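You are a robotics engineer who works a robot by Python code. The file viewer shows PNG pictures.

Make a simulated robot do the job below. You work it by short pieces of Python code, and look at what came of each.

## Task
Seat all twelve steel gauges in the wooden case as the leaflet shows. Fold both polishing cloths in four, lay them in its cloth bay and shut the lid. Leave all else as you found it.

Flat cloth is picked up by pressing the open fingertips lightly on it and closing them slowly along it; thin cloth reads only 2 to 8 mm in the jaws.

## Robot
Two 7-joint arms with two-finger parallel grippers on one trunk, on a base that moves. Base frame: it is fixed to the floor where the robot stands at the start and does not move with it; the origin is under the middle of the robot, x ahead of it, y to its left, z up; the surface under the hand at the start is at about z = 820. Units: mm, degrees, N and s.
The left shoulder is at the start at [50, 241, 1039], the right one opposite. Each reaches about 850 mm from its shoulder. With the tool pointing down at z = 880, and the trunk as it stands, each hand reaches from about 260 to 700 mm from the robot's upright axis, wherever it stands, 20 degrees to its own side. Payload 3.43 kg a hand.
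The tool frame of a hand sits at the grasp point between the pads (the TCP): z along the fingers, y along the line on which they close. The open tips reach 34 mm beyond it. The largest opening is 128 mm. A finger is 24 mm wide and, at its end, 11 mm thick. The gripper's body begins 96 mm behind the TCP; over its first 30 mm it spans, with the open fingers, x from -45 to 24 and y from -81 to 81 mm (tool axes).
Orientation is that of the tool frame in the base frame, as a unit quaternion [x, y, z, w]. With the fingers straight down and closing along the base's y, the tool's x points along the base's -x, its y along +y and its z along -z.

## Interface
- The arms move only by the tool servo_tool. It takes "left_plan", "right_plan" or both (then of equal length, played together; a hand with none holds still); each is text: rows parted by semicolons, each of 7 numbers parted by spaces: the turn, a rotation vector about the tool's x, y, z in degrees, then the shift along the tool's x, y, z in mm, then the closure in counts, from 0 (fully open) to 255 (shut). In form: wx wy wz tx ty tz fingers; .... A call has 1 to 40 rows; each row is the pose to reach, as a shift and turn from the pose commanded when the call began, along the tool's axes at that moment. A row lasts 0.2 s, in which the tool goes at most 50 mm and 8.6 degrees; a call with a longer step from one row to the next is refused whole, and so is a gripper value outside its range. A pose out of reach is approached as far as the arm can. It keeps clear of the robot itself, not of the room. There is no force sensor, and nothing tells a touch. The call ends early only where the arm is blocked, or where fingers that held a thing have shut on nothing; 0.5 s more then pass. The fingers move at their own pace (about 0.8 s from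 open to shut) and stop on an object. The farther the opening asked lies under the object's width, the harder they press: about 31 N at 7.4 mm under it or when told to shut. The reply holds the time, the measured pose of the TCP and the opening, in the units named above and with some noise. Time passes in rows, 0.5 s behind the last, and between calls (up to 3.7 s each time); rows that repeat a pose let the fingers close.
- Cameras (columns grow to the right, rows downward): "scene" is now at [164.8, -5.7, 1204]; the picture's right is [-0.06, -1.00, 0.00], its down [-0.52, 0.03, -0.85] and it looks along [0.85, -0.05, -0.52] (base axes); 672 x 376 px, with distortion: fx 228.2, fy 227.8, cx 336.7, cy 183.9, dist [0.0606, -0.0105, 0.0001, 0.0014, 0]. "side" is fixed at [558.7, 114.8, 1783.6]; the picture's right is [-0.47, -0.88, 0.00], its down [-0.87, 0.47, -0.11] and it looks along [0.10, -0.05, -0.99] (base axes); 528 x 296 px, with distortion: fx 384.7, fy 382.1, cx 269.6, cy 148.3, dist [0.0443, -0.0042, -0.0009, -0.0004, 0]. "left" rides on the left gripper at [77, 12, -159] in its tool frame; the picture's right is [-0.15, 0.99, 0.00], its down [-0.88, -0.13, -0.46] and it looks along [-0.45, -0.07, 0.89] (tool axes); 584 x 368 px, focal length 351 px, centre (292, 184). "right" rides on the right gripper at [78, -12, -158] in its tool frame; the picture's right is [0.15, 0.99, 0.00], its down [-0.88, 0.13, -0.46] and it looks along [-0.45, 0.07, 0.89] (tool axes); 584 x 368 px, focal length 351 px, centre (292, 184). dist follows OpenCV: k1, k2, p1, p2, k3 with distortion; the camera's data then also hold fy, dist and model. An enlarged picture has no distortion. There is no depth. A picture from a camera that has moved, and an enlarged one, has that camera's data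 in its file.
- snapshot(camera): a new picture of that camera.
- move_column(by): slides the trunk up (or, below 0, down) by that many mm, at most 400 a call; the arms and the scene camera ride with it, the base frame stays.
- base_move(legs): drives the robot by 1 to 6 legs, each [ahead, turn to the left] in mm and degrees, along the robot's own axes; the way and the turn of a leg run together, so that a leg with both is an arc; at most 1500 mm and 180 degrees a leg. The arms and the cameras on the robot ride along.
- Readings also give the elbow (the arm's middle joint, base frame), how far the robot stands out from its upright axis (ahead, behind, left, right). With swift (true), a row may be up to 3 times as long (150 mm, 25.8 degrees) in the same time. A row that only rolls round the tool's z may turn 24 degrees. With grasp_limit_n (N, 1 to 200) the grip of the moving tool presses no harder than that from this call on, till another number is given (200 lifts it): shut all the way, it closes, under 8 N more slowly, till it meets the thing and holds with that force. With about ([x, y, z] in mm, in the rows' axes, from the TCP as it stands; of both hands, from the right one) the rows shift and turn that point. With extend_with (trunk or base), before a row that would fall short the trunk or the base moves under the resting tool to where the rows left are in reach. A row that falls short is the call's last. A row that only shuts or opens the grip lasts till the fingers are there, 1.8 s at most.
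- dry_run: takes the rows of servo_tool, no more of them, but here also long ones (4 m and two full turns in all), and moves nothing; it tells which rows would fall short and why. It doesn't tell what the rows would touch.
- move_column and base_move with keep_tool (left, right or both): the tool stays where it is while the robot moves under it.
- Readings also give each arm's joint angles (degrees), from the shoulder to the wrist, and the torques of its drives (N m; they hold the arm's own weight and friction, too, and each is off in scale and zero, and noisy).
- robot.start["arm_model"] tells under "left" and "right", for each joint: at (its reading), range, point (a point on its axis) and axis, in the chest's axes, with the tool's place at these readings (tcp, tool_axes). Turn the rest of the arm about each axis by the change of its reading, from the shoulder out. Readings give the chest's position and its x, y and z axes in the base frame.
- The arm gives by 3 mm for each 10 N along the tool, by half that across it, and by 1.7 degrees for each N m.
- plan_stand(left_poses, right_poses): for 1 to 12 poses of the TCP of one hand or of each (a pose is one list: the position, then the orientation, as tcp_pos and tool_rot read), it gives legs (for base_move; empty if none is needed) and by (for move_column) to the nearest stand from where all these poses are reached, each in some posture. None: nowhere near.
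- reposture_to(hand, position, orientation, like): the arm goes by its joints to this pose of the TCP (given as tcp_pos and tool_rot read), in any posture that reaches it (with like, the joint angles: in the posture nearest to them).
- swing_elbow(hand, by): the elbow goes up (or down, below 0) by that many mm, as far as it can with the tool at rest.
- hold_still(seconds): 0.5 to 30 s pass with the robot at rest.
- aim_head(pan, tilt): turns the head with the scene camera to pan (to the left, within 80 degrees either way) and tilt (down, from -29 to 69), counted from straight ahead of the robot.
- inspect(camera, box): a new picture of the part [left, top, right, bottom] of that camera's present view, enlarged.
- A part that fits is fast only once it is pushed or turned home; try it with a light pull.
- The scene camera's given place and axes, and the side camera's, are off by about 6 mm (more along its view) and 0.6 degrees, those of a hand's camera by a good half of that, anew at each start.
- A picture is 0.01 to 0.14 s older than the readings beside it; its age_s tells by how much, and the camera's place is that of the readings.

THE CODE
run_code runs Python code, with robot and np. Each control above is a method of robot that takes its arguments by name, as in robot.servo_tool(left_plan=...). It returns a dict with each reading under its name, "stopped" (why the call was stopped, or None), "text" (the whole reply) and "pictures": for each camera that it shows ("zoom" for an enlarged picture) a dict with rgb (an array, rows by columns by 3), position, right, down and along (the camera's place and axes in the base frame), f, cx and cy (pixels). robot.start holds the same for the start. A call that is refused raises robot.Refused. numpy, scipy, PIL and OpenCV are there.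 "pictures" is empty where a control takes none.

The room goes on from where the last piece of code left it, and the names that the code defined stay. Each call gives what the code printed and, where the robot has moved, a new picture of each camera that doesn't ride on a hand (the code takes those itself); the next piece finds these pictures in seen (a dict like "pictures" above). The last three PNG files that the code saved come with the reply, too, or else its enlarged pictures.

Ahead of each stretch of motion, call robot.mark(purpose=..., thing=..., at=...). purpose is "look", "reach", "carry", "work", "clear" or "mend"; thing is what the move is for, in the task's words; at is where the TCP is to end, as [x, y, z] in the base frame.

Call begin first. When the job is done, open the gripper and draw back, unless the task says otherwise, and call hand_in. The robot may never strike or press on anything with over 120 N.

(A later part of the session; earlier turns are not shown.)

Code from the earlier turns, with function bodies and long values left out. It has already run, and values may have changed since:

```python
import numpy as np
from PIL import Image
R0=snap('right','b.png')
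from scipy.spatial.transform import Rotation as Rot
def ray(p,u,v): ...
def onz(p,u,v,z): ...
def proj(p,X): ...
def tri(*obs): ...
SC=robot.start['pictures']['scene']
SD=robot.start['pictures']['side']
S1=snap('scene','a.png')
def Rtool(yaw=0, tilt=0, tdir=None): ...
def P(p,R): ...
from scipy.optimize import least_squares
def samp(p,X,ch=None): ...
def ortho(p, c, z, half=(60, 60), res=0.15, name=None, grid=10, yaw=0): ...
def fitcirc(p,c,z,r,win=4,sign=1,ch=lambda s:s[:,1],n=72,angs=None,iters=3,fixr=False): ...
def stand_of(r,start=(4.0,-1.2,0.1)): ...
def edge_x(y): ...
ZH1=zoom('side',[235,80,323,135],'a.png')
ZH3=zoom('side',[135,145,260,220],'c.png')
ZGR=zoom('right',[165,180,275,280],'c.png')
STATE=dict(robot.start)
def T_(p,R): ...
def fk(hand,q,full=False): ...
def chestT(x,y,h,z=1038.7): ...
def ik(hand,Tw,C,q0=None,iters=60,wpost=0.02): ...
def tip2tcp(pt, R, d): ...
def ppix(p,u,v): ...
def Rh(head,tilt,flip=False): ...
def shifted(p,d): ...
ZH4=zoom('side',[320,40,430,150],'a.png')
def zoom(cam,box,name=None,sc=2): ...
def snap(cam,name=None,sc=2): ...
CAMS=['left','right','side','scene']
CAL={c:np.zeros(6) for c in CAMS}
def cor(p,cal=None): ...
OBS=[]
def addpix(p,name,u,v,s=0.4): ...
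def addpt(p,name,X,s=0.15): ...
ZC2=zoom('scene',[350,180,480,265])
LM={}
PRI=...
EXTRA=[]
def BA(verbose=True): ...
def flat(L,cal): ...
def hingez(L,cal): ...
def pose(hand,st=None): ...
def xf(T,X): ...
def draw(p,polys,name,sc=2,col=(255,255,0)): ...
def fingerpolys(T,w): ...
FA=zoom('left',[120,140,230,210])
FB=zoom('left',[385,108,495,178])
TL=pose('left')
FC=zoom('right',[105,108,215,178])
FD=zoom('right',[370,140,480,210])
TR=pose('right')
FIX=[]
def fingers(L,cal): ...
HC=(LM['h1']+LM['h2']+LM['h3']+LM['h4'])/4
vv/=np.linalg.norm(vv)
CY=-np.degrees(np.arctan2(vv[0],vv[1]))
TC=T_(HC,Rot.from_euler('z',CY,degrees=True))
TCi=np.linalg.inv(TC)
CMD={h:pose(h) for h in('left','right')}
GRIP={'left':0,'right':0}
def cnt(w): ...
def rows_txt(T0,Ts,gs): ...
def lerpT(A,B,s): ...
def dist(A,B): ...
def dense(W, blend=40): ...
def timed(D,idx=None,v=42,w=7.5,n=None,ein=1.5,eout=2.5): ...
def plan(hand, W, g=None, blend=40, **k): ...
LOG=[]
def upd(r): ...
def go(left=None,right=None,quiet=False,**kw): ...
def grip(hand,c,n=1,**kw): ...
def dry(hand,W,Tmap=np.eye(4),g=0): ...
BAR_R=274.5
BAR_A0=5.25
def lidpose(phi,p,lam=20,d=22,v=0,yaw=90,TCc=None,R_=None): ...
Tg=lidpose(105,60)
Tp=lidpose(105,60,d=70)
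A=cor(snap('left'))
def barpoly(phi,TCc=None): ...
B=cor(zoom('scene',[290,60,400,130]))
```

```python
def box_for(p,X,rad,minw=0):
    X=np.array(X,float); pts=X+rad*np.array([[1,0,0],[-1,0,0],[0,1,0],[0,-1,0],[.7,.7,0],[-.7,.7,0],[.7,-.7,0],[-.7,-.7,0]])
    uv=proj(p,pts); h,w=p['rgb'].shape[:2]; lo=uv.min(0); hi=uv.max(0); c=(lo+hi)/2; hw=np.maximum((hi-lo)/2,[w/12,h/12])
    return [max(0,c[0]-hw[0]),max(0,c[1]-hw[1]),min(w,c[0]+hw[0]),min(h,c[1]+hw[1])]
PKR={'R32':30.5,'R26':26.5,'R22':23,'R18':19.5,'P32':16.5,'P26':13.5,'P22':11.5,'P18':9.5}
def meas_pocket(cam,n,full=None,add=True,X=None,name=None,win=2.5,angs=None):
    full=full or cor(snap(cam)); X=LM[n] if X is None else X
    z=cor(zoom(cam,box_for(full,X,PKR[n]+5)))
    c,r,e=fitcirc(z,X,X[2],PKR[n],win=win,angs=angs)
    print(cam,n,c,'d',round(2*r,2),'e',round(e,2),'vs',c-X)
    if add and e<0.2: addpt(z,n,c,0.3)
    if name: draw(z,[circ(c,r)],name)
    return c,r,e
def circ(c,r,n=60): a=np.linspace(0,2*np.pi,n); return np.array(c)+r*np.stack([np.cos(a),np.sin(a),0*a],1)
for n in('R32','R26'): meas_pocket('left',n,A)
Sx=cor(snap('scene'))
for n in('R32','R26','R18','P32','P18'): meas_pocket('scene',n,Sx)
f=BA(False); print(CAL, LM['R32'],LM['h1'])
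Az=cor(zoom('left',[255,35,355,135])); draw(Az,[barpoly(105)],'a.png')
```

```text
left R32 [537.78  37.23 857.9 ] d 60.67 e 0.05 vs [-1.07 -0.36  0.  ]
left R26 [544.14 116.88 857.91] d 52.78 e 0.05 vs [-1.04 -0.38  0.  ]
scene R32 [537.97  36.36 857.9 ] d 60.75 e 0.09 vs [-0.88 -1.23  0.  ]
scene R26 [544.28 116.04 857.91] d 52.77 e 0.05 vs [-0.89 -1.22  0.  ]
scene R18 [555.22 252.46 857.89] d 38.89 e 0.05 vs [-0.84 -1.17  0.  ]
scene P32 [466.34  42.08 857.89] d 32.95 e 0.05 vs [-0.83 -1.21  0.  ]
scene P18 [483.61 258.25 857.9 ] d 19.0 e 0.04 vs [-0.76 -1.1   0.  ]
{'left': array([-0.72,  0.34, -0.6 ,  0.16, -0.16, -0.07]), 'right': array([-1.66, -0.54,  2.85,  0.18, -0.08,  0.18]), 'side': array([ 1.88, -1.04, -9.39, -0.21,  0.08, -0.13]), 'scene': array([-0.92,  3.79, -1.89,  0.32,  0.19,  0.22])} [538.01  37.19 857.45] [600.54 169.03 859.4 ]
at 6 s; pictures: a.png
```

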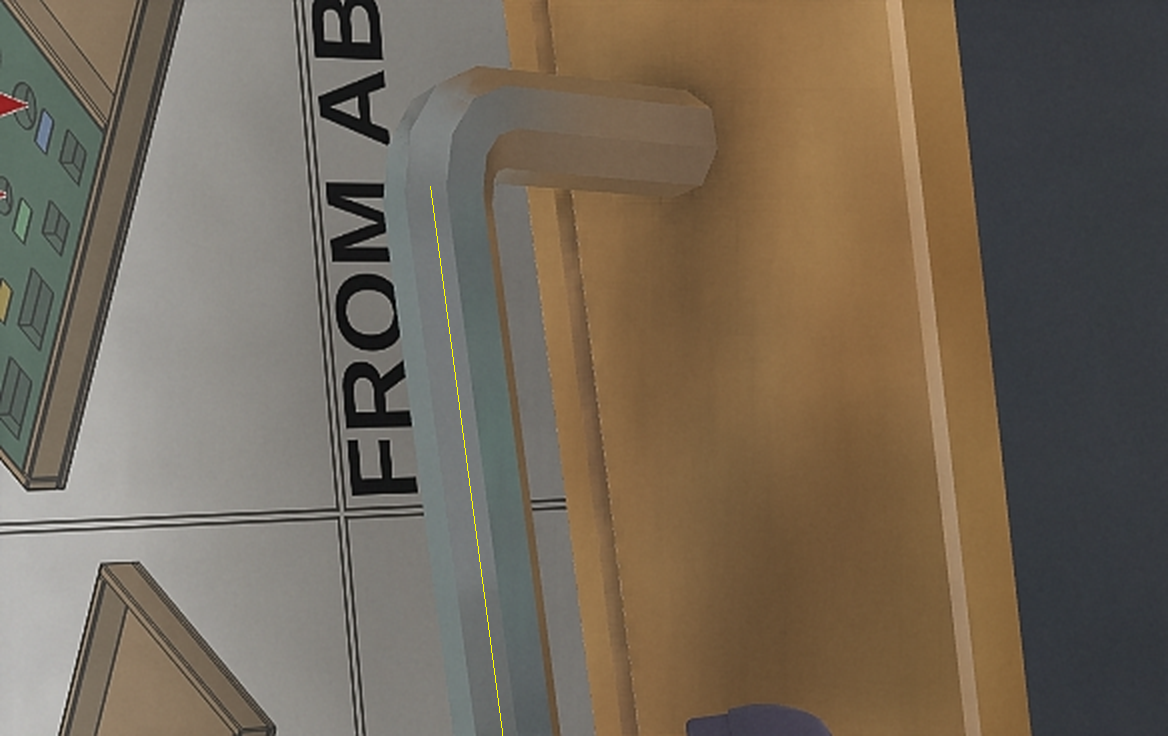

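```python
def case_frame():
    global TC,TCi,CY
    HC=(LM['h1']+LM['h2']+LM['h3']+LM['h4'])/4
    vv=(LM['R18']+LM['P18']-LM['R32']-LM['P32']); CY=-np.degrees(np.arctan2(vv[0],vv[1]))
    TC=T_(HC,Rot.from_euler('z',CY,degrees=True)); TCi=np.linalg.inv(TC)
case_frame()
A_=[];b_=[]
for p,u,v in [(cor(Az),232,200),(cor(B),295,86.5),(cor(ZH1),253,140)]:
    o,d=ray(p,u,v); o=xf(TCi,o)[0]; d=TCi[:3,:3]@d; n=np.array([d[2],-d[0]]); n/=np.linalg.norm(n); A_.append(n); b_.append(n@o[[0,2]])
s,res,_,_=np.linalg.lstsq(np.array(A_),np.array(b_),rcond=None); print(s,res)
BAR_R=float(np.hypot(*s)); BAR_A0=float(90+np.degrees(np.arctan2(s[0],s[1]))-105); print(BAR_R,BAR_A0)
pf=lambda ph: np.interp(ph,[0,105],[85,60])
Tg=lidpose(105,60,d=21)
go(left=plan('left',[Tg],v=25))
grip('left',255,grasp_limit_n=14)
def arc(a,b,**k):
    D=[lidpose(ph,pf(ph),d=21) for ph in np.linspace(a,b,80)]; return timed(D,**k)[0]
robot.mark(purpose='work',thing='lid, to uncover the gauges behind it',at=[float(a) for a in lidpose(0,85,d=21)[:3,3]])
Ts=arc(105,80,v=22); go(left=(Ts,[255]*len(Ts)))
print(STATE['left_joint torques'])
Sx=cor(snap('scene'))
for n in('P32','P18'): meas_pocket('scene',n,Sx,add=False)
A=snap('left','a.png')
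```

```text
[ 94.92 258.65] [0.04]
275.5202795763515 5.152539172402129
left t 7.6 pos [ 675.6   38.2 1135. ] err [ 0.07 -0.25 -0.11] 0.37 deg w 28.4 q [ 124.   -2. -118.   21.  -41.   78.  -77.] elbow [312.0, 214.0, 1203.0] chest z 1038.7
left t 9.3 pos [ 676.    38.  1135.8] err [ 0.47 -0.45  0.69] 0.35 deg w 9.7 q [ 124.   -1. -118.   22.  -41.   78.  -76.] elbow [311.0, 217.0, 1205.0] chest z 1038.7
left t 11.3 pos [ 559.8   47.5 1151.8] err [ 0.26 -0.39 -0.12] 0.27 deg w 10.1 q [ 143.   15. -122.   63.  -35.   72.  -60.] elbow [241.0, 307.0, 1274.0] chest z 1038.5
[8.26, 1.2, 5.21, -5.33, 0.08, -0.22, 0.06]
scene P32 [466.1   42.77 857.47] d 33.03 e 0.05 vs [-0.17 -0.24  0.  ]
scene P18 [483.89 259.43 857.47] d 19.06 e 0.05 vs [0.01 0.02 0.  ]
at 11 s; pictures: scene, side, a.png
```

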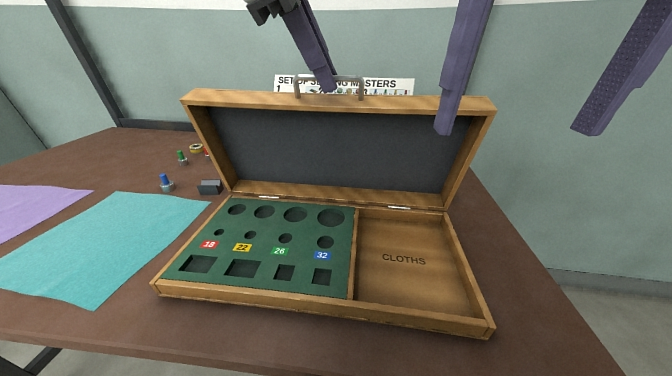

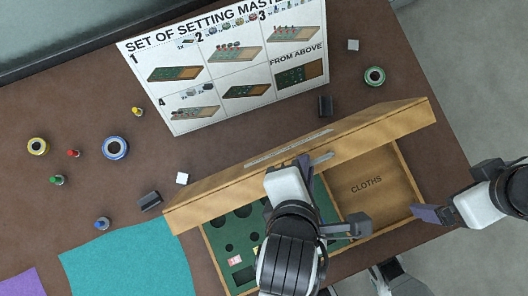

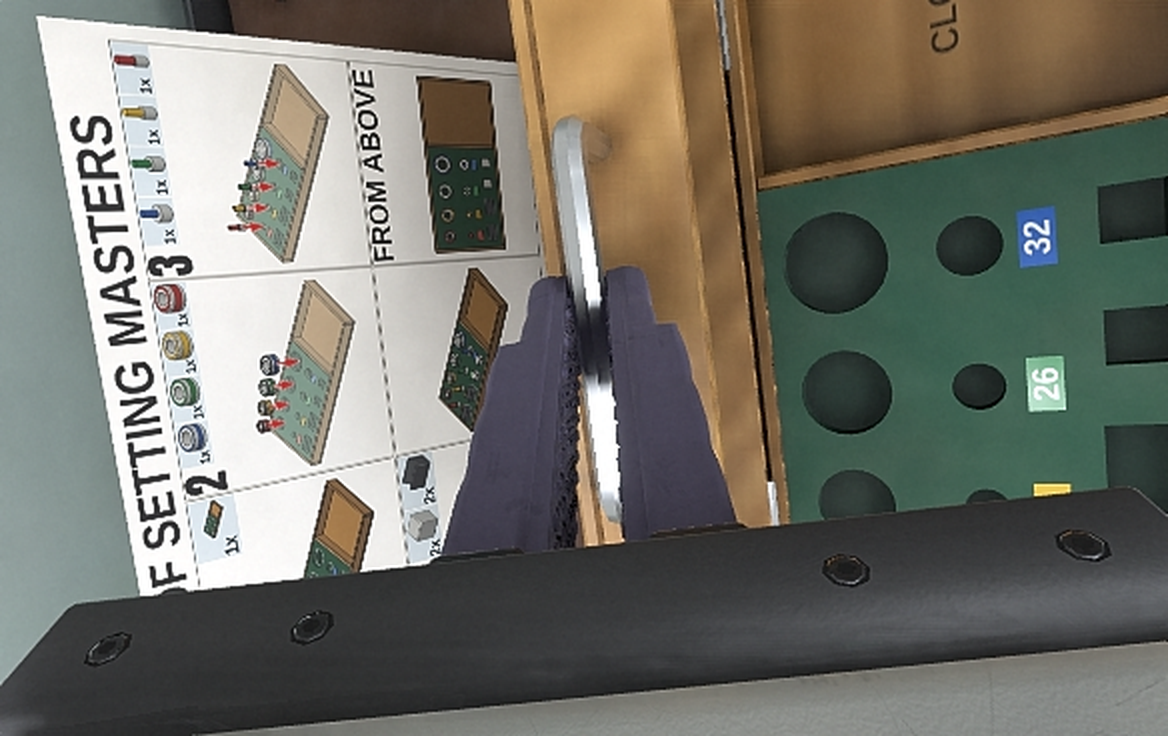

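```python
Za=cor(zoom('side',[160,60,400,200],'a.png'))
Zb=cor(zoom('side',[100,0,400,110],'b.png'))
SDc=cor(SD)
for n,u,v,z in [('V2',325,105,850),('cube2',182,178,848),('cube1',353,44,848),('gring',374,75,845),('lid edge',300,138,1080)]:
    print(n,onz(SDc,u,v,z),xf(TCi,onz(SDc,u,v,z)))
```

```text
V2 [ 680.85 -111.47  850.  ] [[ 102.52 -141.81   -9.37]]
cube2 [686.4  285.35 848.  ] [[ 75.86 254.15 -11.37]]
cube1 [ 785.96 -251.11  848.  ] [[ 218.61 -272.46  -11.37]]
gring [ 690.71 -258.81  845.  ] [[ 124.29 -287.87  -14.37]]
lid edge [ 617.67   15.2  1080.  ] [[ 29.27 -20.68 220.63]]
at 11 s; pictures: a.png, b.png
```

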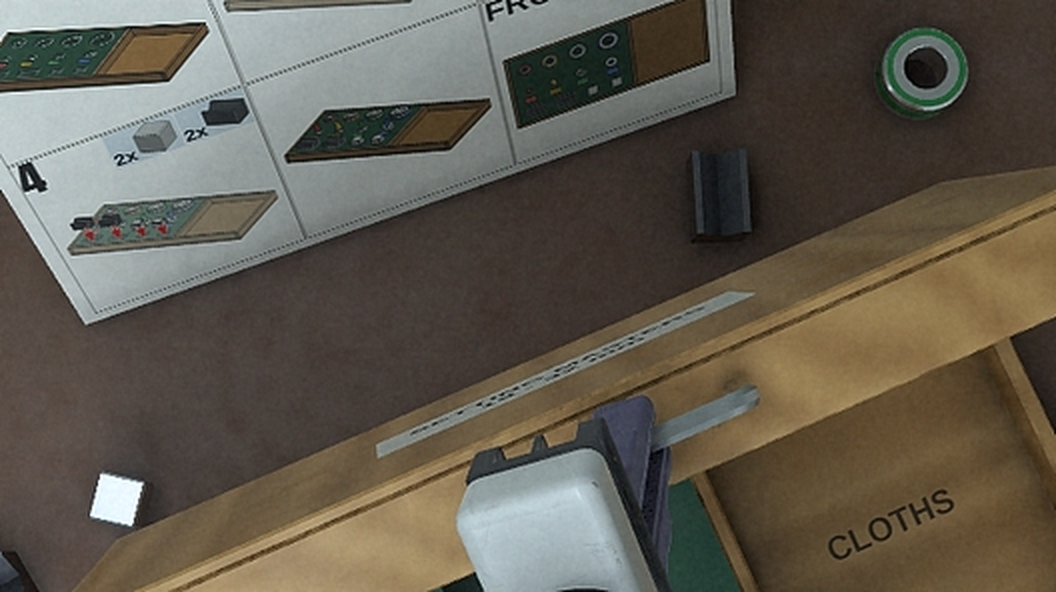

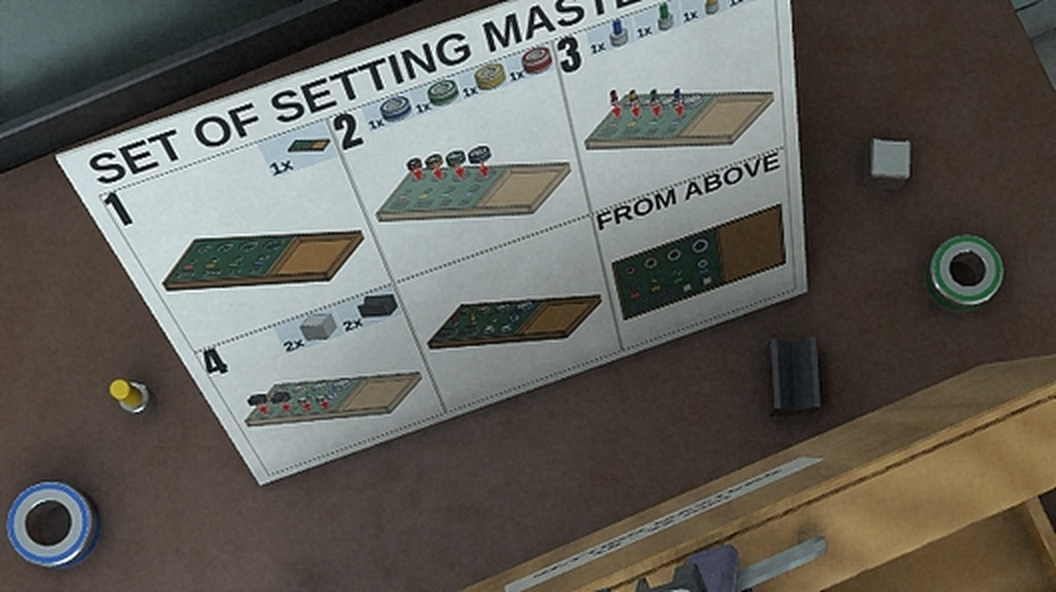

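```python
robot.mark(purpose='work',thing='lid, to uncover the gauges behind it',at=[float(a) for a in lidpose(15,pf(15),d=21)[:3,3]])
Ts=arc(80,15,v=28); go(left=(Ts,[255]*len(Ts)))
print(STATE['left_joint torques'])
Za=cor(zoom('side',[160,40,420,200],'a.png'))
Zb=cor(zoom('scene',[190,60,490,230],'b.png'))
A=snap('left','c.png')
```

```text
left t 14.4 pos [329.8  66.1 973.8] err [-0.23 -0.47 -0.  ] 0.28 deg w 10.1 q [ 148.   39. -120.  126.  -47.   55.  -26.] elbow [190.0, 422.0, 1249.0] chest z 1039.3
[5.22, -1.22, 6.64, -6.48, -0.34, -0.66, 0.05]
at 14 s; pictures: scene, side, a.png, b.png, c.png
```

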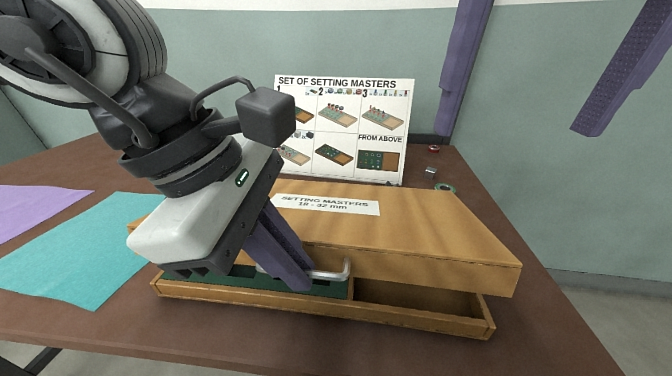

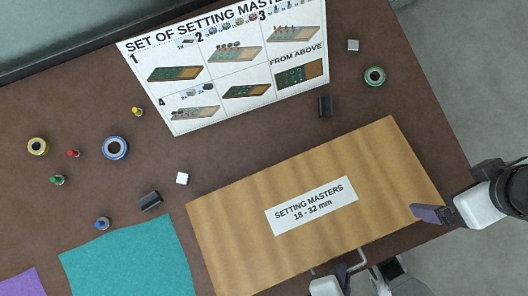

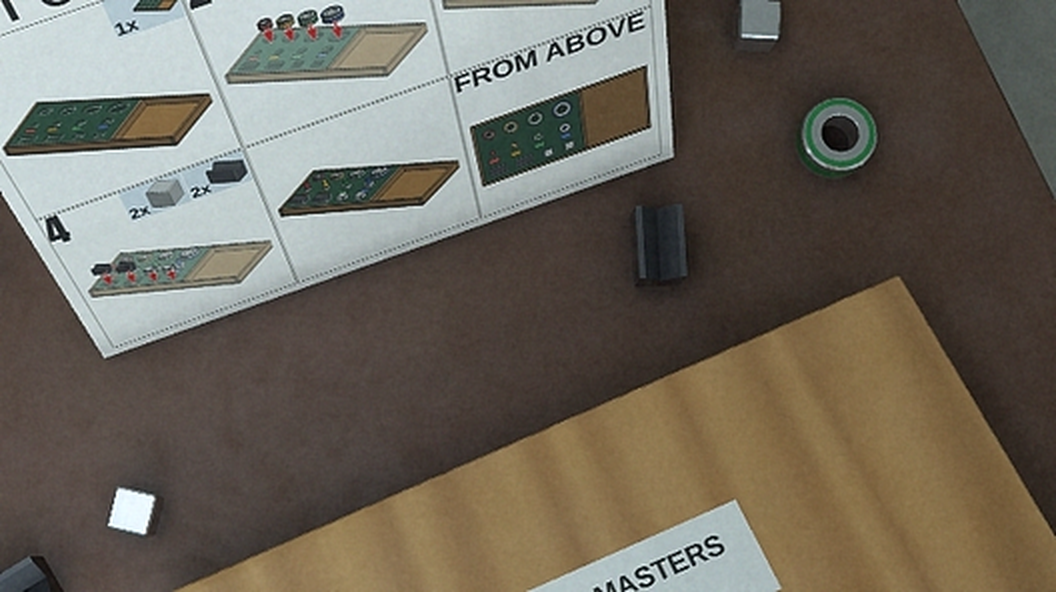

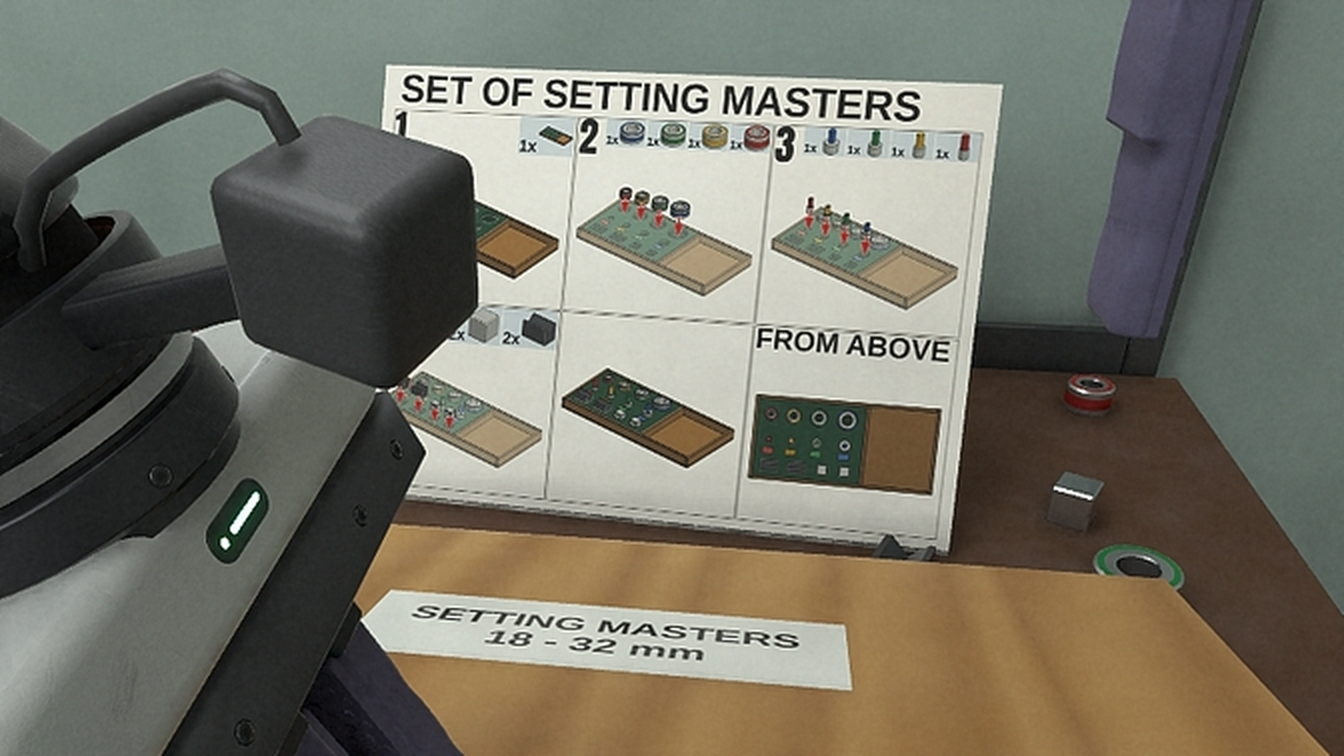

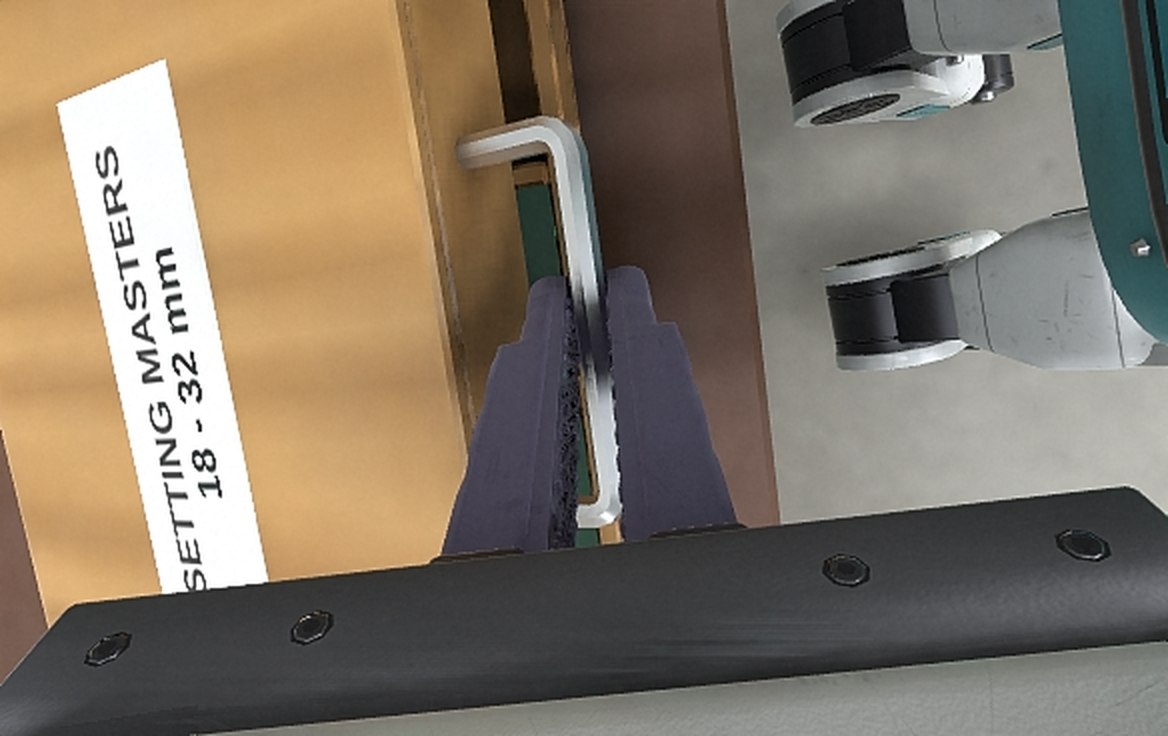

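```python
Zv=cor(zoom('side',[290,80,378,130])); Zc=cor(zoom('side',[140,153,228,203])); Zq=cor(zoom('side',[315,30,403,95]))
im1=ortho(Zv,(681,-111),850,(45,45),0.18); im2=ortho(Zc,(686,285),848,(45,45),0.18); im3=ortho(Zq,(786,-251),848,(45,45),0.18)
def tile(ims,name):
    W=sum(i.width for i in ims); H=max(i.height for i in ims); o=Image.new('RGB',(W,H)); x=0
    for i in ims: o.paste(i,(x,0)); x+=i.width
    o.save(name)
tile([im1,im2,im3],'a.png')
Zr=cor(zoom('scene',[385,125,497,200],'b.png'))
print('red ring',onz(cor(Zb),546,191,845),onz(cor(Zb),546,191,843))
```

```text
red ring [ 954.41 -312.11  845.  ] [ 958.91 -313.91  843.  ]
at 14 s; pictures: a.png, b.png
```

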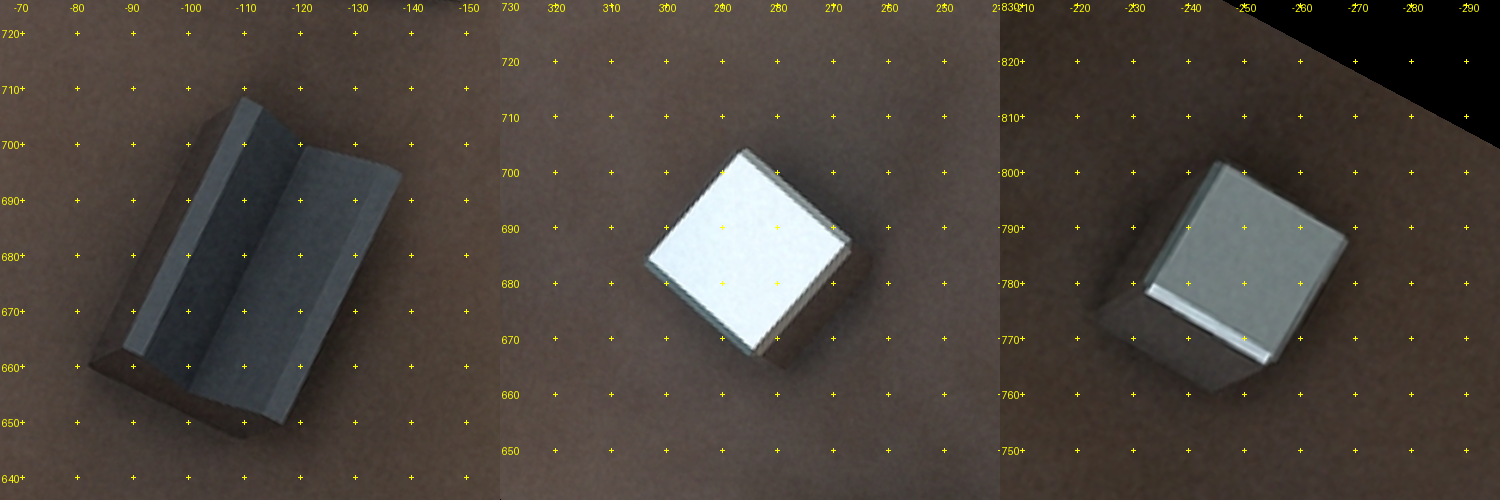

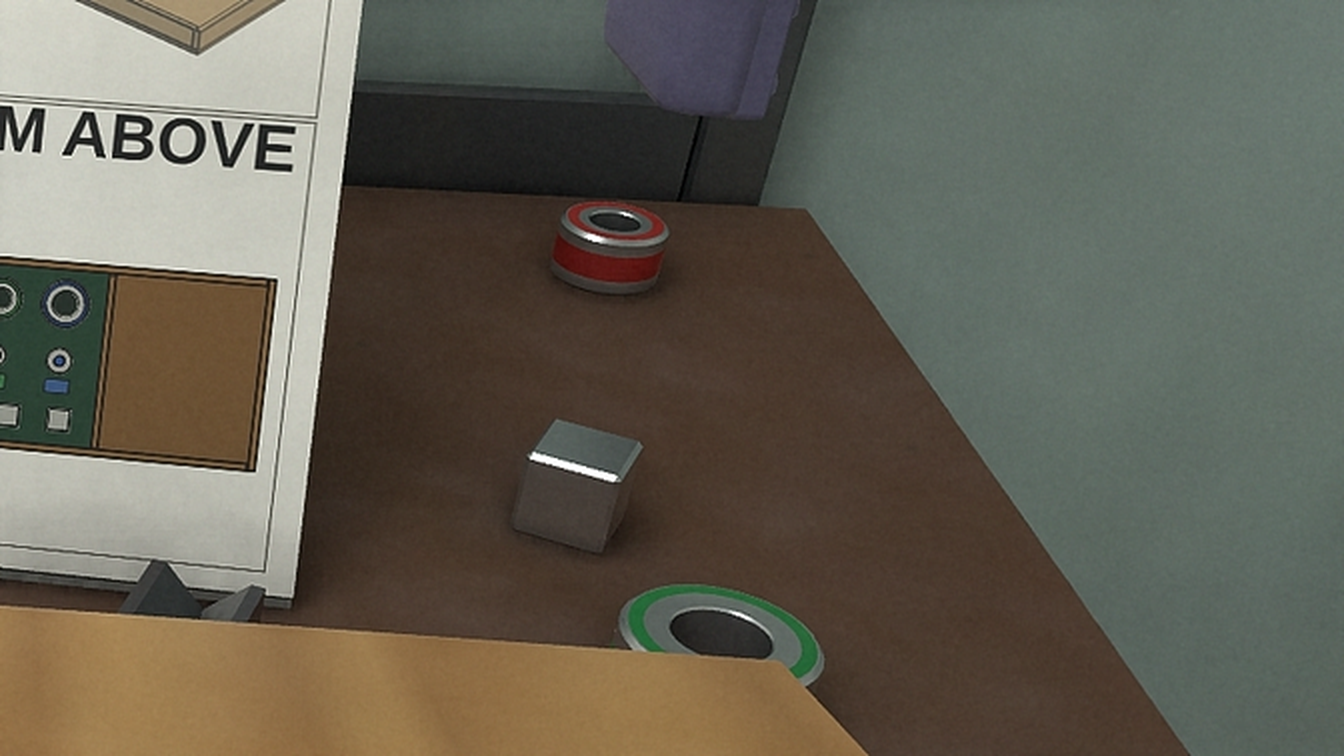

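```python
def gpose(xy,zlow,head,tilt,flip=False,a=None):
    R=Rh(head,tilt,flip); M=R.as_matrix(); s=-1 if flip else 1
    a=min(tilt/5,8) if a is None else a
    ap=M@np.array([a*s,0,34]); low=min((M@np.array([12,0,34]))[2],(M@np.array([-12,0,34]))[2])
    return T_([xy[0]-ap[0],xy[1]-ap[1],zlow-low],R)
def up(T,dz=0,dx=0,dy=0): T=T.copy(); T[:3,3]+=[dx,dy,dz]; return T
def back(T,d): return T@T_([0,0,-d],np.eye(3))
Tg=gpose((679.2,-113.4),830,-25.5,20)
Th=up(back(Tg,30),25)
print(dry('right',[up(Th,40,-40),Th,Tg]))
robot.mark(purpose='reach',thing='V-block gauge behind the lid',at=[float(a) for a in Tg[:3,3]])
go(right=plan('right',[up(Th,50,-50),Th],cnt(58),blend=60))
A=cor(snap('right','a.png'))
Z=cor(zoom('right',box_for(A,(679,-113,845),40)))
def rect(c,z,L,W,yaw):
    cs,sn=np.cos(np.radians(yaw)),np.sin(np.radians(yaw)); return np.array([[c[0]+a*cs-b*sn,c[1]+a*sn+b*cs,z] for a,b in [(L/2,W/2),(L/2,-W/2),(-L/2,-W/2),(-L/2,W/2),(L/2,W/2)]])
draw(Z,[rect((679.2,-113.4),850,50,32,-25.5),rect((679.2,-113.4),820,50,32,-25.5)],'b.png')
```

```text
every row is in reach
right t 17.0 pos [ 662.9 -105.5  919. ] err [ 0.06  0.09 -0.24] 0.30 deg w 58.0 q [ 115.    1. -126.   47.  -66.   75. -116.] elbow [337.0, -232.0, 1157.0] chest z 1038.8
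at 17 s; pictures: scene, side, a.png, b.png
```

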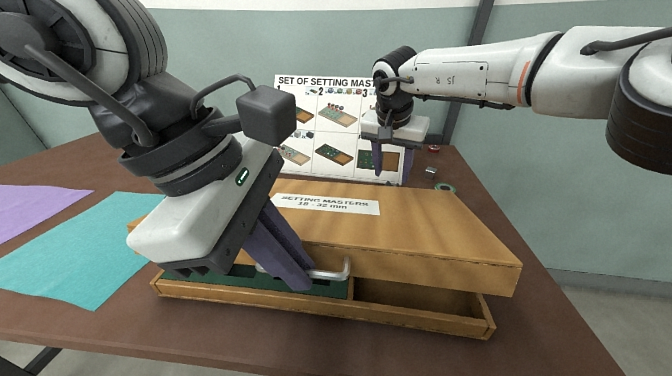

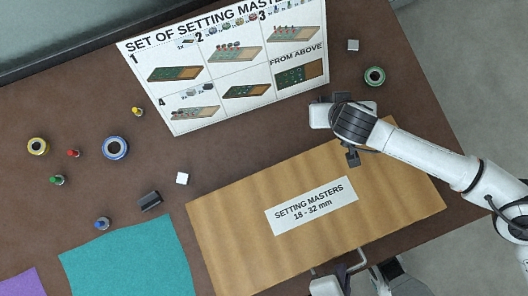

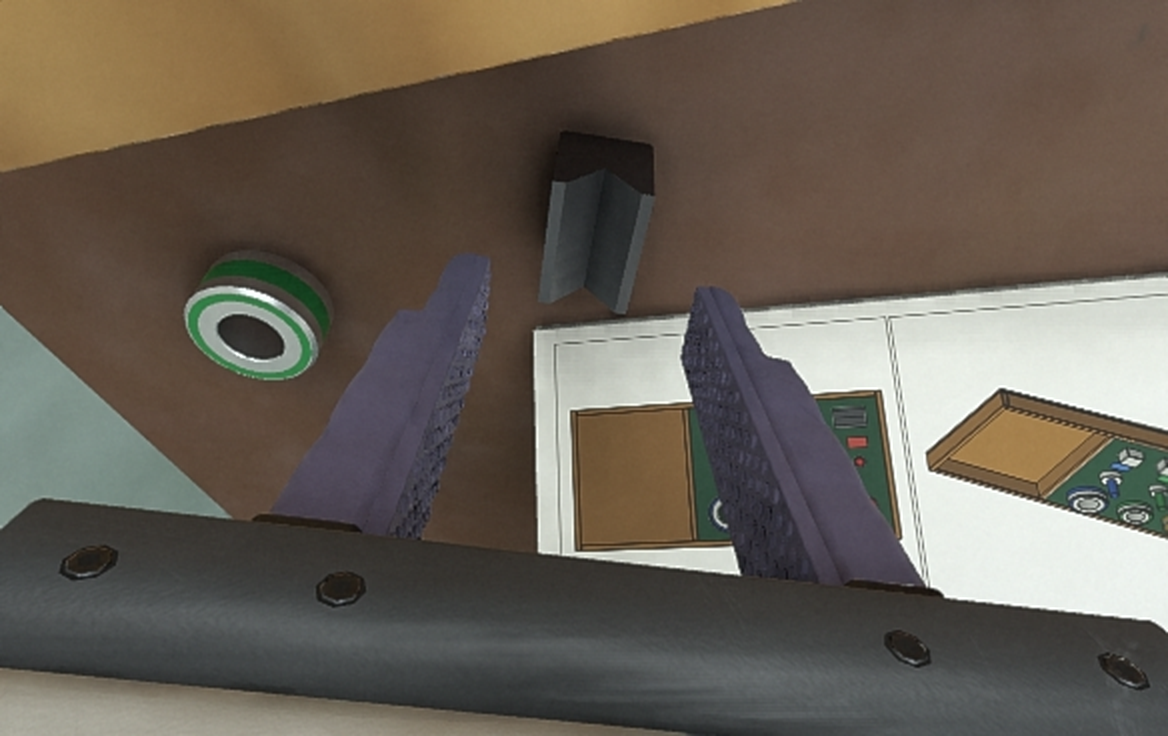

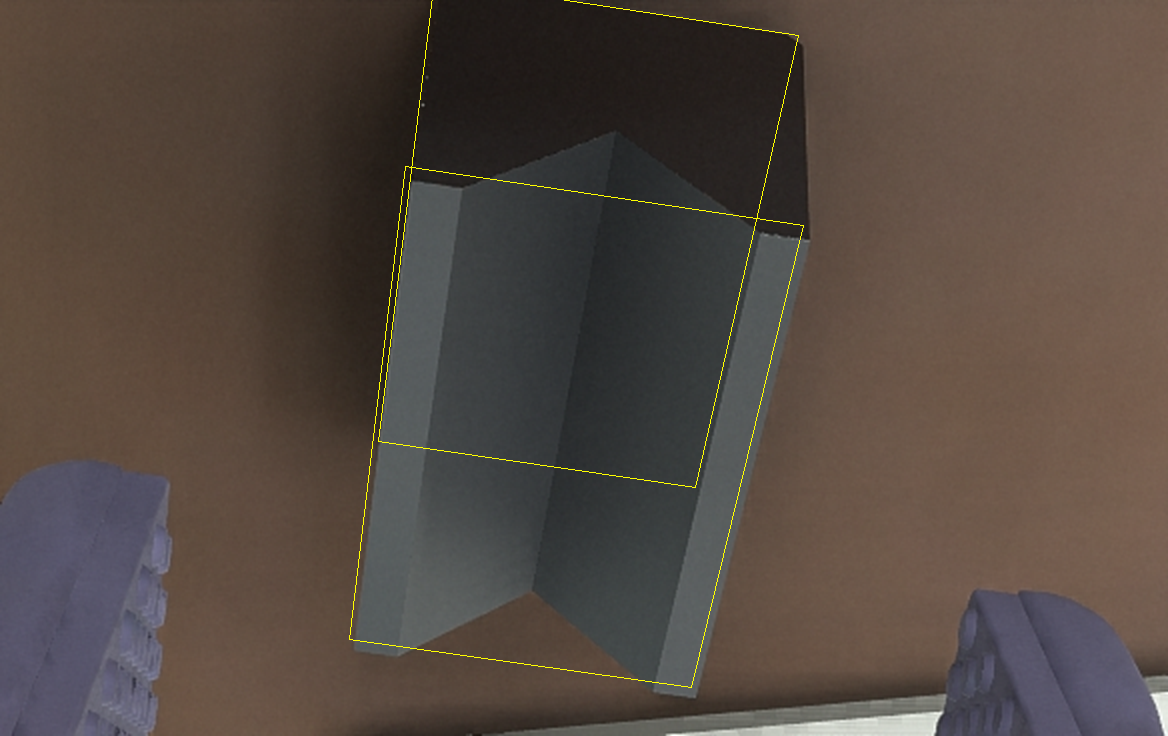

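```python
for n,(u,v),w in [('v2a',(411,181),(649.7,-117)),('v2b',(810,239),(663.5,-88.3)),('v2c',(697,697),(708.7,-110)),('v2d',(355,651),(694.8,-138.5))]:
    addpix(Z,n,u/2,v/2,0.3); addpt(Zv,n,[*w,850],0.4)
red=lambda s:s[:,0]
Zg=cor(zoom('right',box_for(A,(691,-258,845),36)))
for p in (Zg,cor(ZGR),cor(Zq)):
    c,r,e=fitcirc(p,(691,-258),845,20.1,win=2,sign=-1,ch=red); print(c,2*r,e); addpt(p,'gr',c,0.3)
f=BA(False); print(CAL)
for n in('v2a','v2b','v2c','v2d','gr','R32'): print(n,LM[n])
c=np.mean([LM[n] for n in('v2a','v2b','v2c','v2d')],0); d=LM['v2d']+LM['v2c']-LM['v2a']-LM['v2b']; hd=np.degrees(np.arctan2(d[1],d[0])); print(c,hd,np.linalg.norm(d)/2)
Tg=gpose(c,829,hd,20)
go(right=plan('right',[back(Tg,15),Tg],v=30,blend=12))
grip('right',255)
```

```text
[ 688.47 -259.44  845.  ] 39.695550129140564 0.04075392740716666
[ 691.46 -258.06  845.  ] 38.77835781831851 0.4886760453670487
[ 690.38 -259.08  845.  ] 43.5740949731923 0.43346300788592806
{'left': array([-1.06,  0.58, -0.53,  0.23, -0.1 ,  0.  ]), 'right': array([-1.62,  0.35,  3.55,  0.4 , -0.07,  0.26]), 'side': array([ 4.93, -3.18, -8.35, -0.37, -0.09, -0.03]), 'scene': array([-1.64,  4.67, -1.44,  0.35,  0.24,  0.2 ])}
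v2a [ 648.31 -115.36  855.5 ]
v2b [662.2  -87.26 854.54]
v2c [ 707.23 -108.79  853.19]
v2d [ 693.29 -136.96  853.79]
gr [ 688.65 -257.96  845.61]
R32 [537.63  37.3  856.83]
[ 677.76 -112.09  854.26] -25.60600091765448 49.92674929205935
right t 18.0 pos [ 670.8 -109.2  864.8] err [ 0.14 -0.51 -0.25] 0.17 deg w 58.0 q [ 109.    2. -125.   47.  -71.   71. -114.] elbow [348.0, -236.0, 1127.0] chest z 1038.3
right t 19.1 pos [ 670.8 -108.7  865. ] err [ 0.14 -0.01 -0.05] 0.27 deg w 31.7 q [ 109.    2. -125.   47.  -71.   71. -114.] elbow [348.0, -234.0, 1126.0] chest z 1038.3
at 19 s; pictures: scene, side, 105_zoom.png
```

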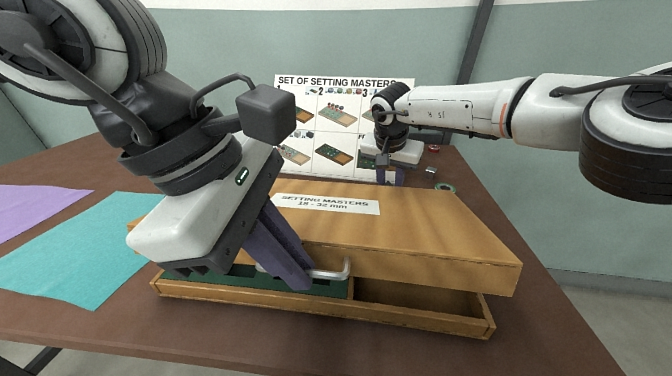

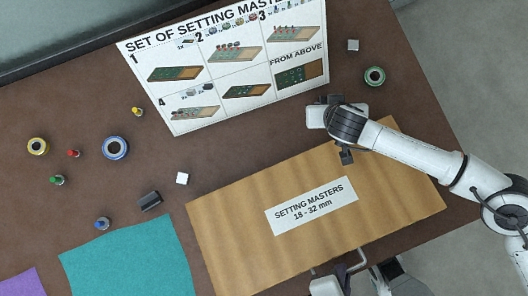

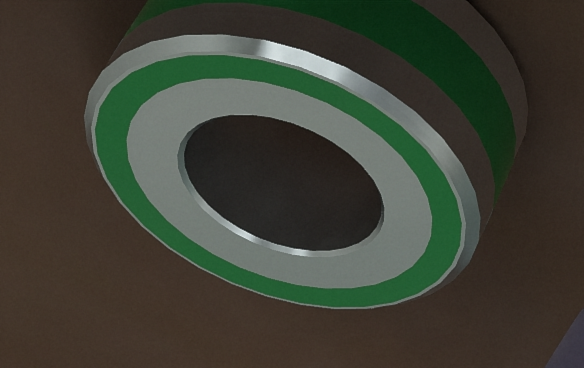

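```python
VST=(425,-292)
Tp=gpose(VST,829.5,-5,20)
robot.mark(purpose='carry',thing='V-block gauge, out from behind the lid',at=[float(a) for a in Tp[:3,3]])
W=[up(CMD['right'],55),gpose((650,-290),885,-12,20),up(Tp,40,25),Tp]
print(dry('right',W,g=255))
go(right=plan('right',W,255,blend=[35,70,30],eout=3.5))
A=snap('right','a.png')
```

```text
every row is in reach
right t 22.3 pos [ 417.3 -291.6  865.6] err [ 0.14 -0.29  0.05] 0.21 deg w 31.7 q [ 128.   69. -122.  130.  -95.   76. -115.] elbow [157.1, -524.0, 1109.0] chest z 1038.7
at 22 s; pictures: scene, side, a.png
```

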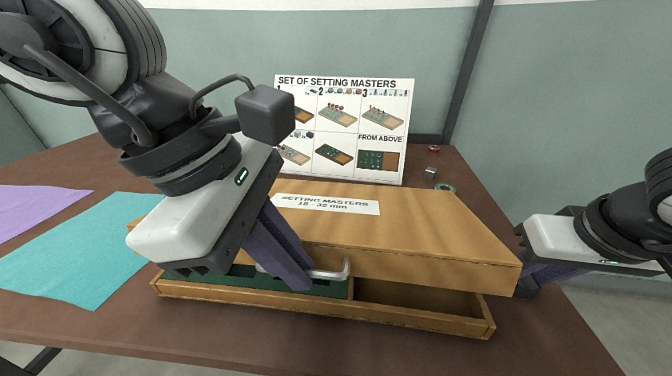

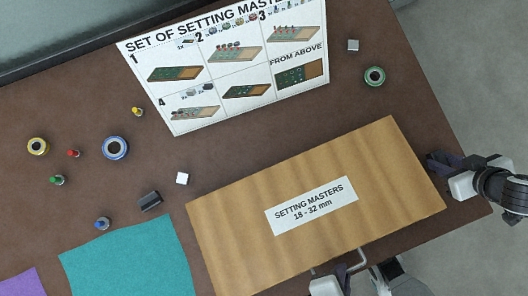

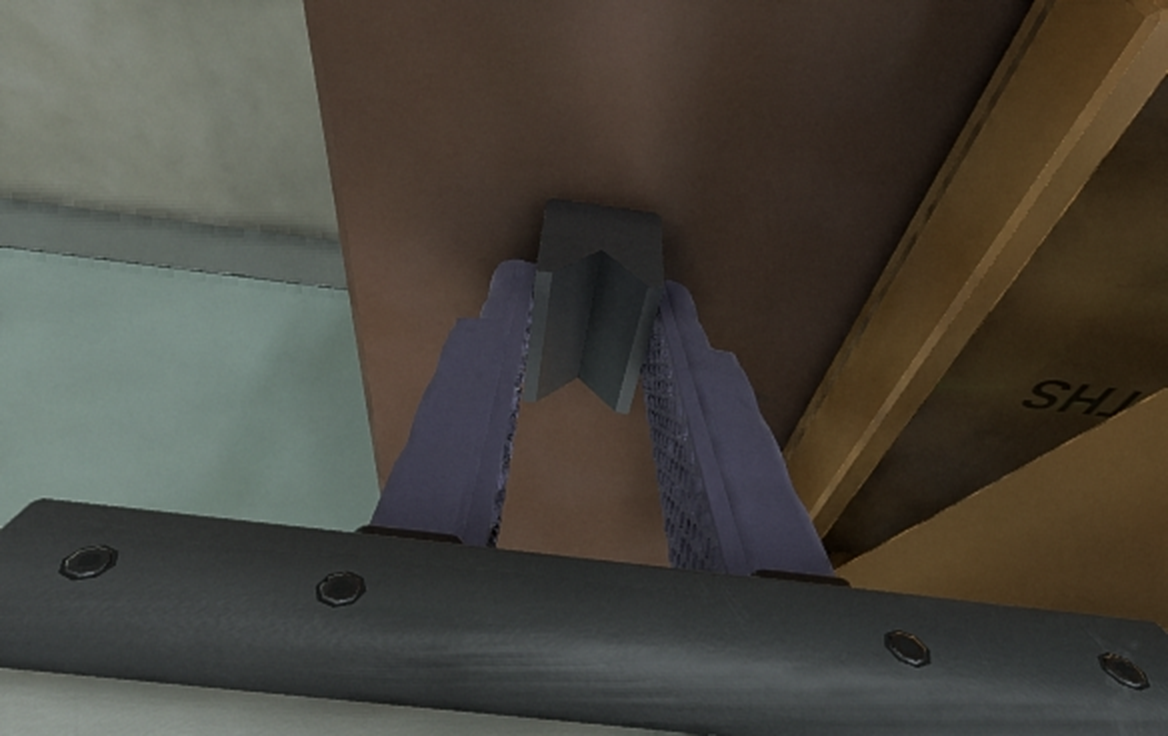

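```python
OBS[:]=[o for o in OBS if o[1]!='gr']
gch=lambda s:s[:,1]-s[:,0]
c,r,e=fitcirc(Zg,(688.5,-259.4),845,19.9,win=1.5,sign=1,ch=gch); print(c,2*r,e); addpt(Zg,'gr',c,0.15)
for p,c0 in ((cor(ZGR),(689,-258)),(cor(Zq),(689,-258.5))):
    c,r,e=fitcirc(p,c0,845,19.9,win=2,sign=1,ch=gch,angs=np.arange(110,440,4)); print(c,2*r,e)
    if e<0.15: addpt(p,'gr',c,0.2)
from scipy.sparse import lil_matrix
def BA(verbose=False,show=()):
    names=sorted({o[1] for o in OBS if sum(1 for k in OBS if k[1]==o[1])>1})
    obs=[o for o in OBS if o[1] in names]
    X0=[]
    for n in names:
        if n in LM: X0.append(LM[n])
        else:
            oo=[(cor(o[0]),o[2],o[3]) for o in obs if o[1]==n]
            X0.append(tri(*oo)[0] if np.ptp([o[0]['position'] for o in oo],axis=0).max()>20 else onz(*oo[0],850))
    sts=[];pre=[]
    for p,n,u,v,s in obs:
        M0=np.stack([p['right'],p['down'],p['along']],1); U,_,Vt=np.linalg.svd(M0); M=U@Vt
        o,d=ray(p,u,v); dc=np.linalg.solve(M0,d); dc/=np.linalg.norm(dc)
        for k,(c_,o_,M_) in enumerate(sts):
            if c_==p['cam'] and np.linalg.norm(o-o_)<0.35 and np.abs(M-M_).max()<0.002: break
        else: sts.append((p['cam'],o,M)); k=len(sts)-1
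        pre.append((CAMS.index(p['cam']),names.index(n),o,M,dc,s,k))
    ci,ni,O,Ms,D,S,si=[np.array([a[j] for a in pre]) for j in range(7)]
    ns=len(sts); SP=np.array([[.01]*3+[.002]*3 if s[0]=='side' else [.5]*3+[.07]*3 for s in sts]); nn=len(names)
    def res(x,raw=False):
        cal=x[:24].reshape(4,6); X=x[24:24+3*nn].reshape(-1,3); st=x[24+3*nn:].reshape(-1,6)*SP
        tot=cal[ci]+st[si]
        o=O+np.einsum('nij,nj->ni',Ms,tot[:,:3]); d=np.einsum('nij,nj->ni',Ms,Rot.from_rotvec(np.radians(tot[:,3:])).apply(D))
        w=X[ni]-o; e=w-d*(w*d).sum(1)[:,None]
        if raw: return e
        L=dict(zip(names,X)); ex=[f(L,dict(zip(CAMS,cal))) for f in EXTRA]
        return np.concatenate([(e/S[:,None]).ravel(),(cal/np.array([PRI[c] for c in CAMS])).ravel(),x[24+3*nn:]]+[np.atleast_1d(a) for a in ex])
    f=least_squares(res,np.r_[np.concatenate([CAL[c] for c in CAMS]),np.ravel(X0),np.zeros(6*ns)],loss='soft_l1',f_scale=2.5,max_nfev=25)
    sd=np.sqrt(np.diag(np.linalg.pinv(f.jac.T@f.jac)))
    for i,c in enumerate(CAMS): CAL[c]=f.x[6*i:6*i+6]
    for i,n in enumerate(names): LM[n]=f.x[24+3*i:27+3*i]
    e=np.linalg.norm(res(f.x,True),axis=1)
    for i,c in enumerate(CAMS):
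        if verbose or c in show: print(c,CAL[c],'+-',sd[6*i:6*i+6])
    for i,n in enumerate(names):
        if verbose or n in show: print(n,LM[n],'+-',sd[24+3*i:27+3*i],'res',np.round(e[ni==i],2))
    if verbose:
        for s,d in zip(sts,f.x[24+3*nn:].reshape(-1,6)*SP): print(s[0],s[1],d)
    return f
def vflat(L,cal):
    zs=np.array([L[n][2] for n in ('v2a','v2b','v2c','v2d')]); return (zs-zs.mean())/0.1
EXTRA[:]=[flat,hingez,fingers,vflat]
f=BA(True)
st0=STATE['robot x, y, heading']; seenst=set()
for x in (780,820,860,890,920):
  for y in (-330,-150,50):
    for hand in ('right','left'):
        r=robot.plan_stand(**{hand+'_poses':[P([x,y+(600 if hand=='left' else 0),870],Rtool(0))]}); s=stand_of(r,st0)
        if s: seenst.add((s[2],round(edge_x(s[1])-s[0]),s[1],s[3]))
print(sorted(seenst))
```

```text
[ 688.46 -259.45  845.  ] 39.74652480418782 0.0417843398235167
[ 692.05 -257.37  845.  ] 40.74415193174792 0.5740749007895545
[ 686.46 -258.96  845.  ] 39.70681841568938 0.06554836741285897
left [-0.8  -0.03 -0.45  0.05 -0.14 -0.12] +- [0.51 0.57 0.67 0.13 0.1  0.09]
right [-1.55 -0.96  2.76  0.05 -0.1   0.17] +- [0.53 0.6  0.58 0.15 0.12 0.1 ]
side [ 1.13 -0.87 -9.   -0.19  0.1  -0.19] +- [2.81 3.18 1.32 0.19 0.17 0.09]
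scene [-0.55  3.78 -1.25  0.34  0.15  0.16] +- [0.94 1.29 0.91 0.11 0.1  0.09]
P18 [484.16 259.32 857.59] +- [0.6  0.57 1.22] res [0.02 0.01 0.08]
P22 [478.95 194.55 857.58] +- [0.56 0.5  1.22] res [0.   0.01 0.03 0.02]
P26 [473.19 122.81 857.57] +- [0.54 0.46 1.22] res [0.02 0.03 0.03 0.01 0.02]
P32 [466.78  43.08 857.59] +- [0.52 0.45 1.21] res [0.02 0.02 0.   0.   0.08]
R18 [555.87 253.53 857.58] +- [0.64 0.56 1.23] res [0.01 0.01 0.05]
R22 [550.65 188.79 857.57] +- [0.59 0.48 1.22] res [0.01 0.01 0.01 0.03]
R26 [544.9  117.06 857.6 ] +- [0.55 0.43 1.22] res [0.02 0.02 0.05 0.02 0.03 0.04 0.04]
R32 [538.51  37.32 857.59] +- [0.54 0.44 1.23] res [0.01 0.02 0.02 0.05 0.07]
V1 [656.86 405.96 849.48] +- [1.04 0.99 1.49] res [0.01 0.01]
bp [679.56 504.73 867.42] +- [1.16 1.23 1.5 ] res [0.07 0.07]
br [832.74 398.24 845.39] +- [1.39 1.09 1.63] res [0.2 0.2]
gp [825.26 551.24 866.82] +- [1.54 1.48 1.63] res [0.12 0.12]
gr [ 688.41 -259.5   845.09] +- [0.81 1.01 1.32] res [0.01 0.02]
h1 [600.88 169.12 859.48] +- [0.72 0.55 1.29] res [0.47 0.23 0.31]
h2 [605.14 218.37 859.4 ] +- [0.74 0.59 1.29] res [0.24 0.08 0.33]
h3 [580.36 -92.28 859.43] +- [0.69 0.61 1.3 ] res [0.27 0.24]
h4 [ 576.16 -142.05  859.47] +- [0.71 0.66 1.3 ] res [0.31 0.27]
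hb [ 689.53   78.52 1117.27] +- [1.89 1.27 1.85] res [0.87 0.87]
rp [864.98 488.14 867.09] +- [1.57 1.33 1.64] res [0.13 0.13]
v2a [ 650.26 -116.57  851.24] +- [0.7  0.62 1.28] res [0.09 0.14]
v2b [663.93 -87.79 851.24] +- [0.72 0.56 1.27] res [0.01 0.01]
v2c [ 708.98 -109.3   851.24] +- [0.86 0.61 1.27] res [0.1  0.14]
v2d [ 695.24 -137.99  851.24] +- [0.83 0.68 1.27] res [0.06 0.1 ]
yr [926.02 562.81 840.61] +- [1.91 1.67 1.82] res [0.06 0.06]
left [ 461.3  285.6 1261.4] [ 0.03 -0.1  -0.03  0.02  0.   -0.  ]
side [ 558.7  114.8 1783.6] [ 0. -0. -0. -0.  0. -0.]
scene [ 132.3   68.9 1197.9] [ 0.15  0.14 -0.15 -0.01  0.02  0.  ]
right [ 330.9 -176.6 1298.9] [-0.01 -0.05 -0.05  0.01  0.    0.01]
left [ 556.2   44.9 1321.2] [-0.13  0.03  0.07 -0.01 -0.02 -0.  ]
scene [ 163.4    5.  1199.6] [-0.16 -0.08  0.14  0.02 -0.01  0.  ]
right [ 544.   -60.8 1041.9] [ 0.03 -0.1  -0.09  0.01 -0.    0.01]
[(-89.9, 168, 524, -100.0), (-89.9, 181, 674, -100.0), (-89.9, 224, 299, 0.0), (-59.9, 210, 149, 0.0), (-59.9, 224, 299, 0.0), (-59.9, 243, 524, 0.0), (-14.9, 155, 374, 100.0), (60.1, -235, -675, 0.0), (60.1, -161, -675, 0.0), (60.1, 198, -1, -100.0), (60.1, 210, 149, 0.0), (90.1, -385, -675, 0.0), (90.1, 198, -1, 0.0)]
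at 22 s; pictures: scene, side
```

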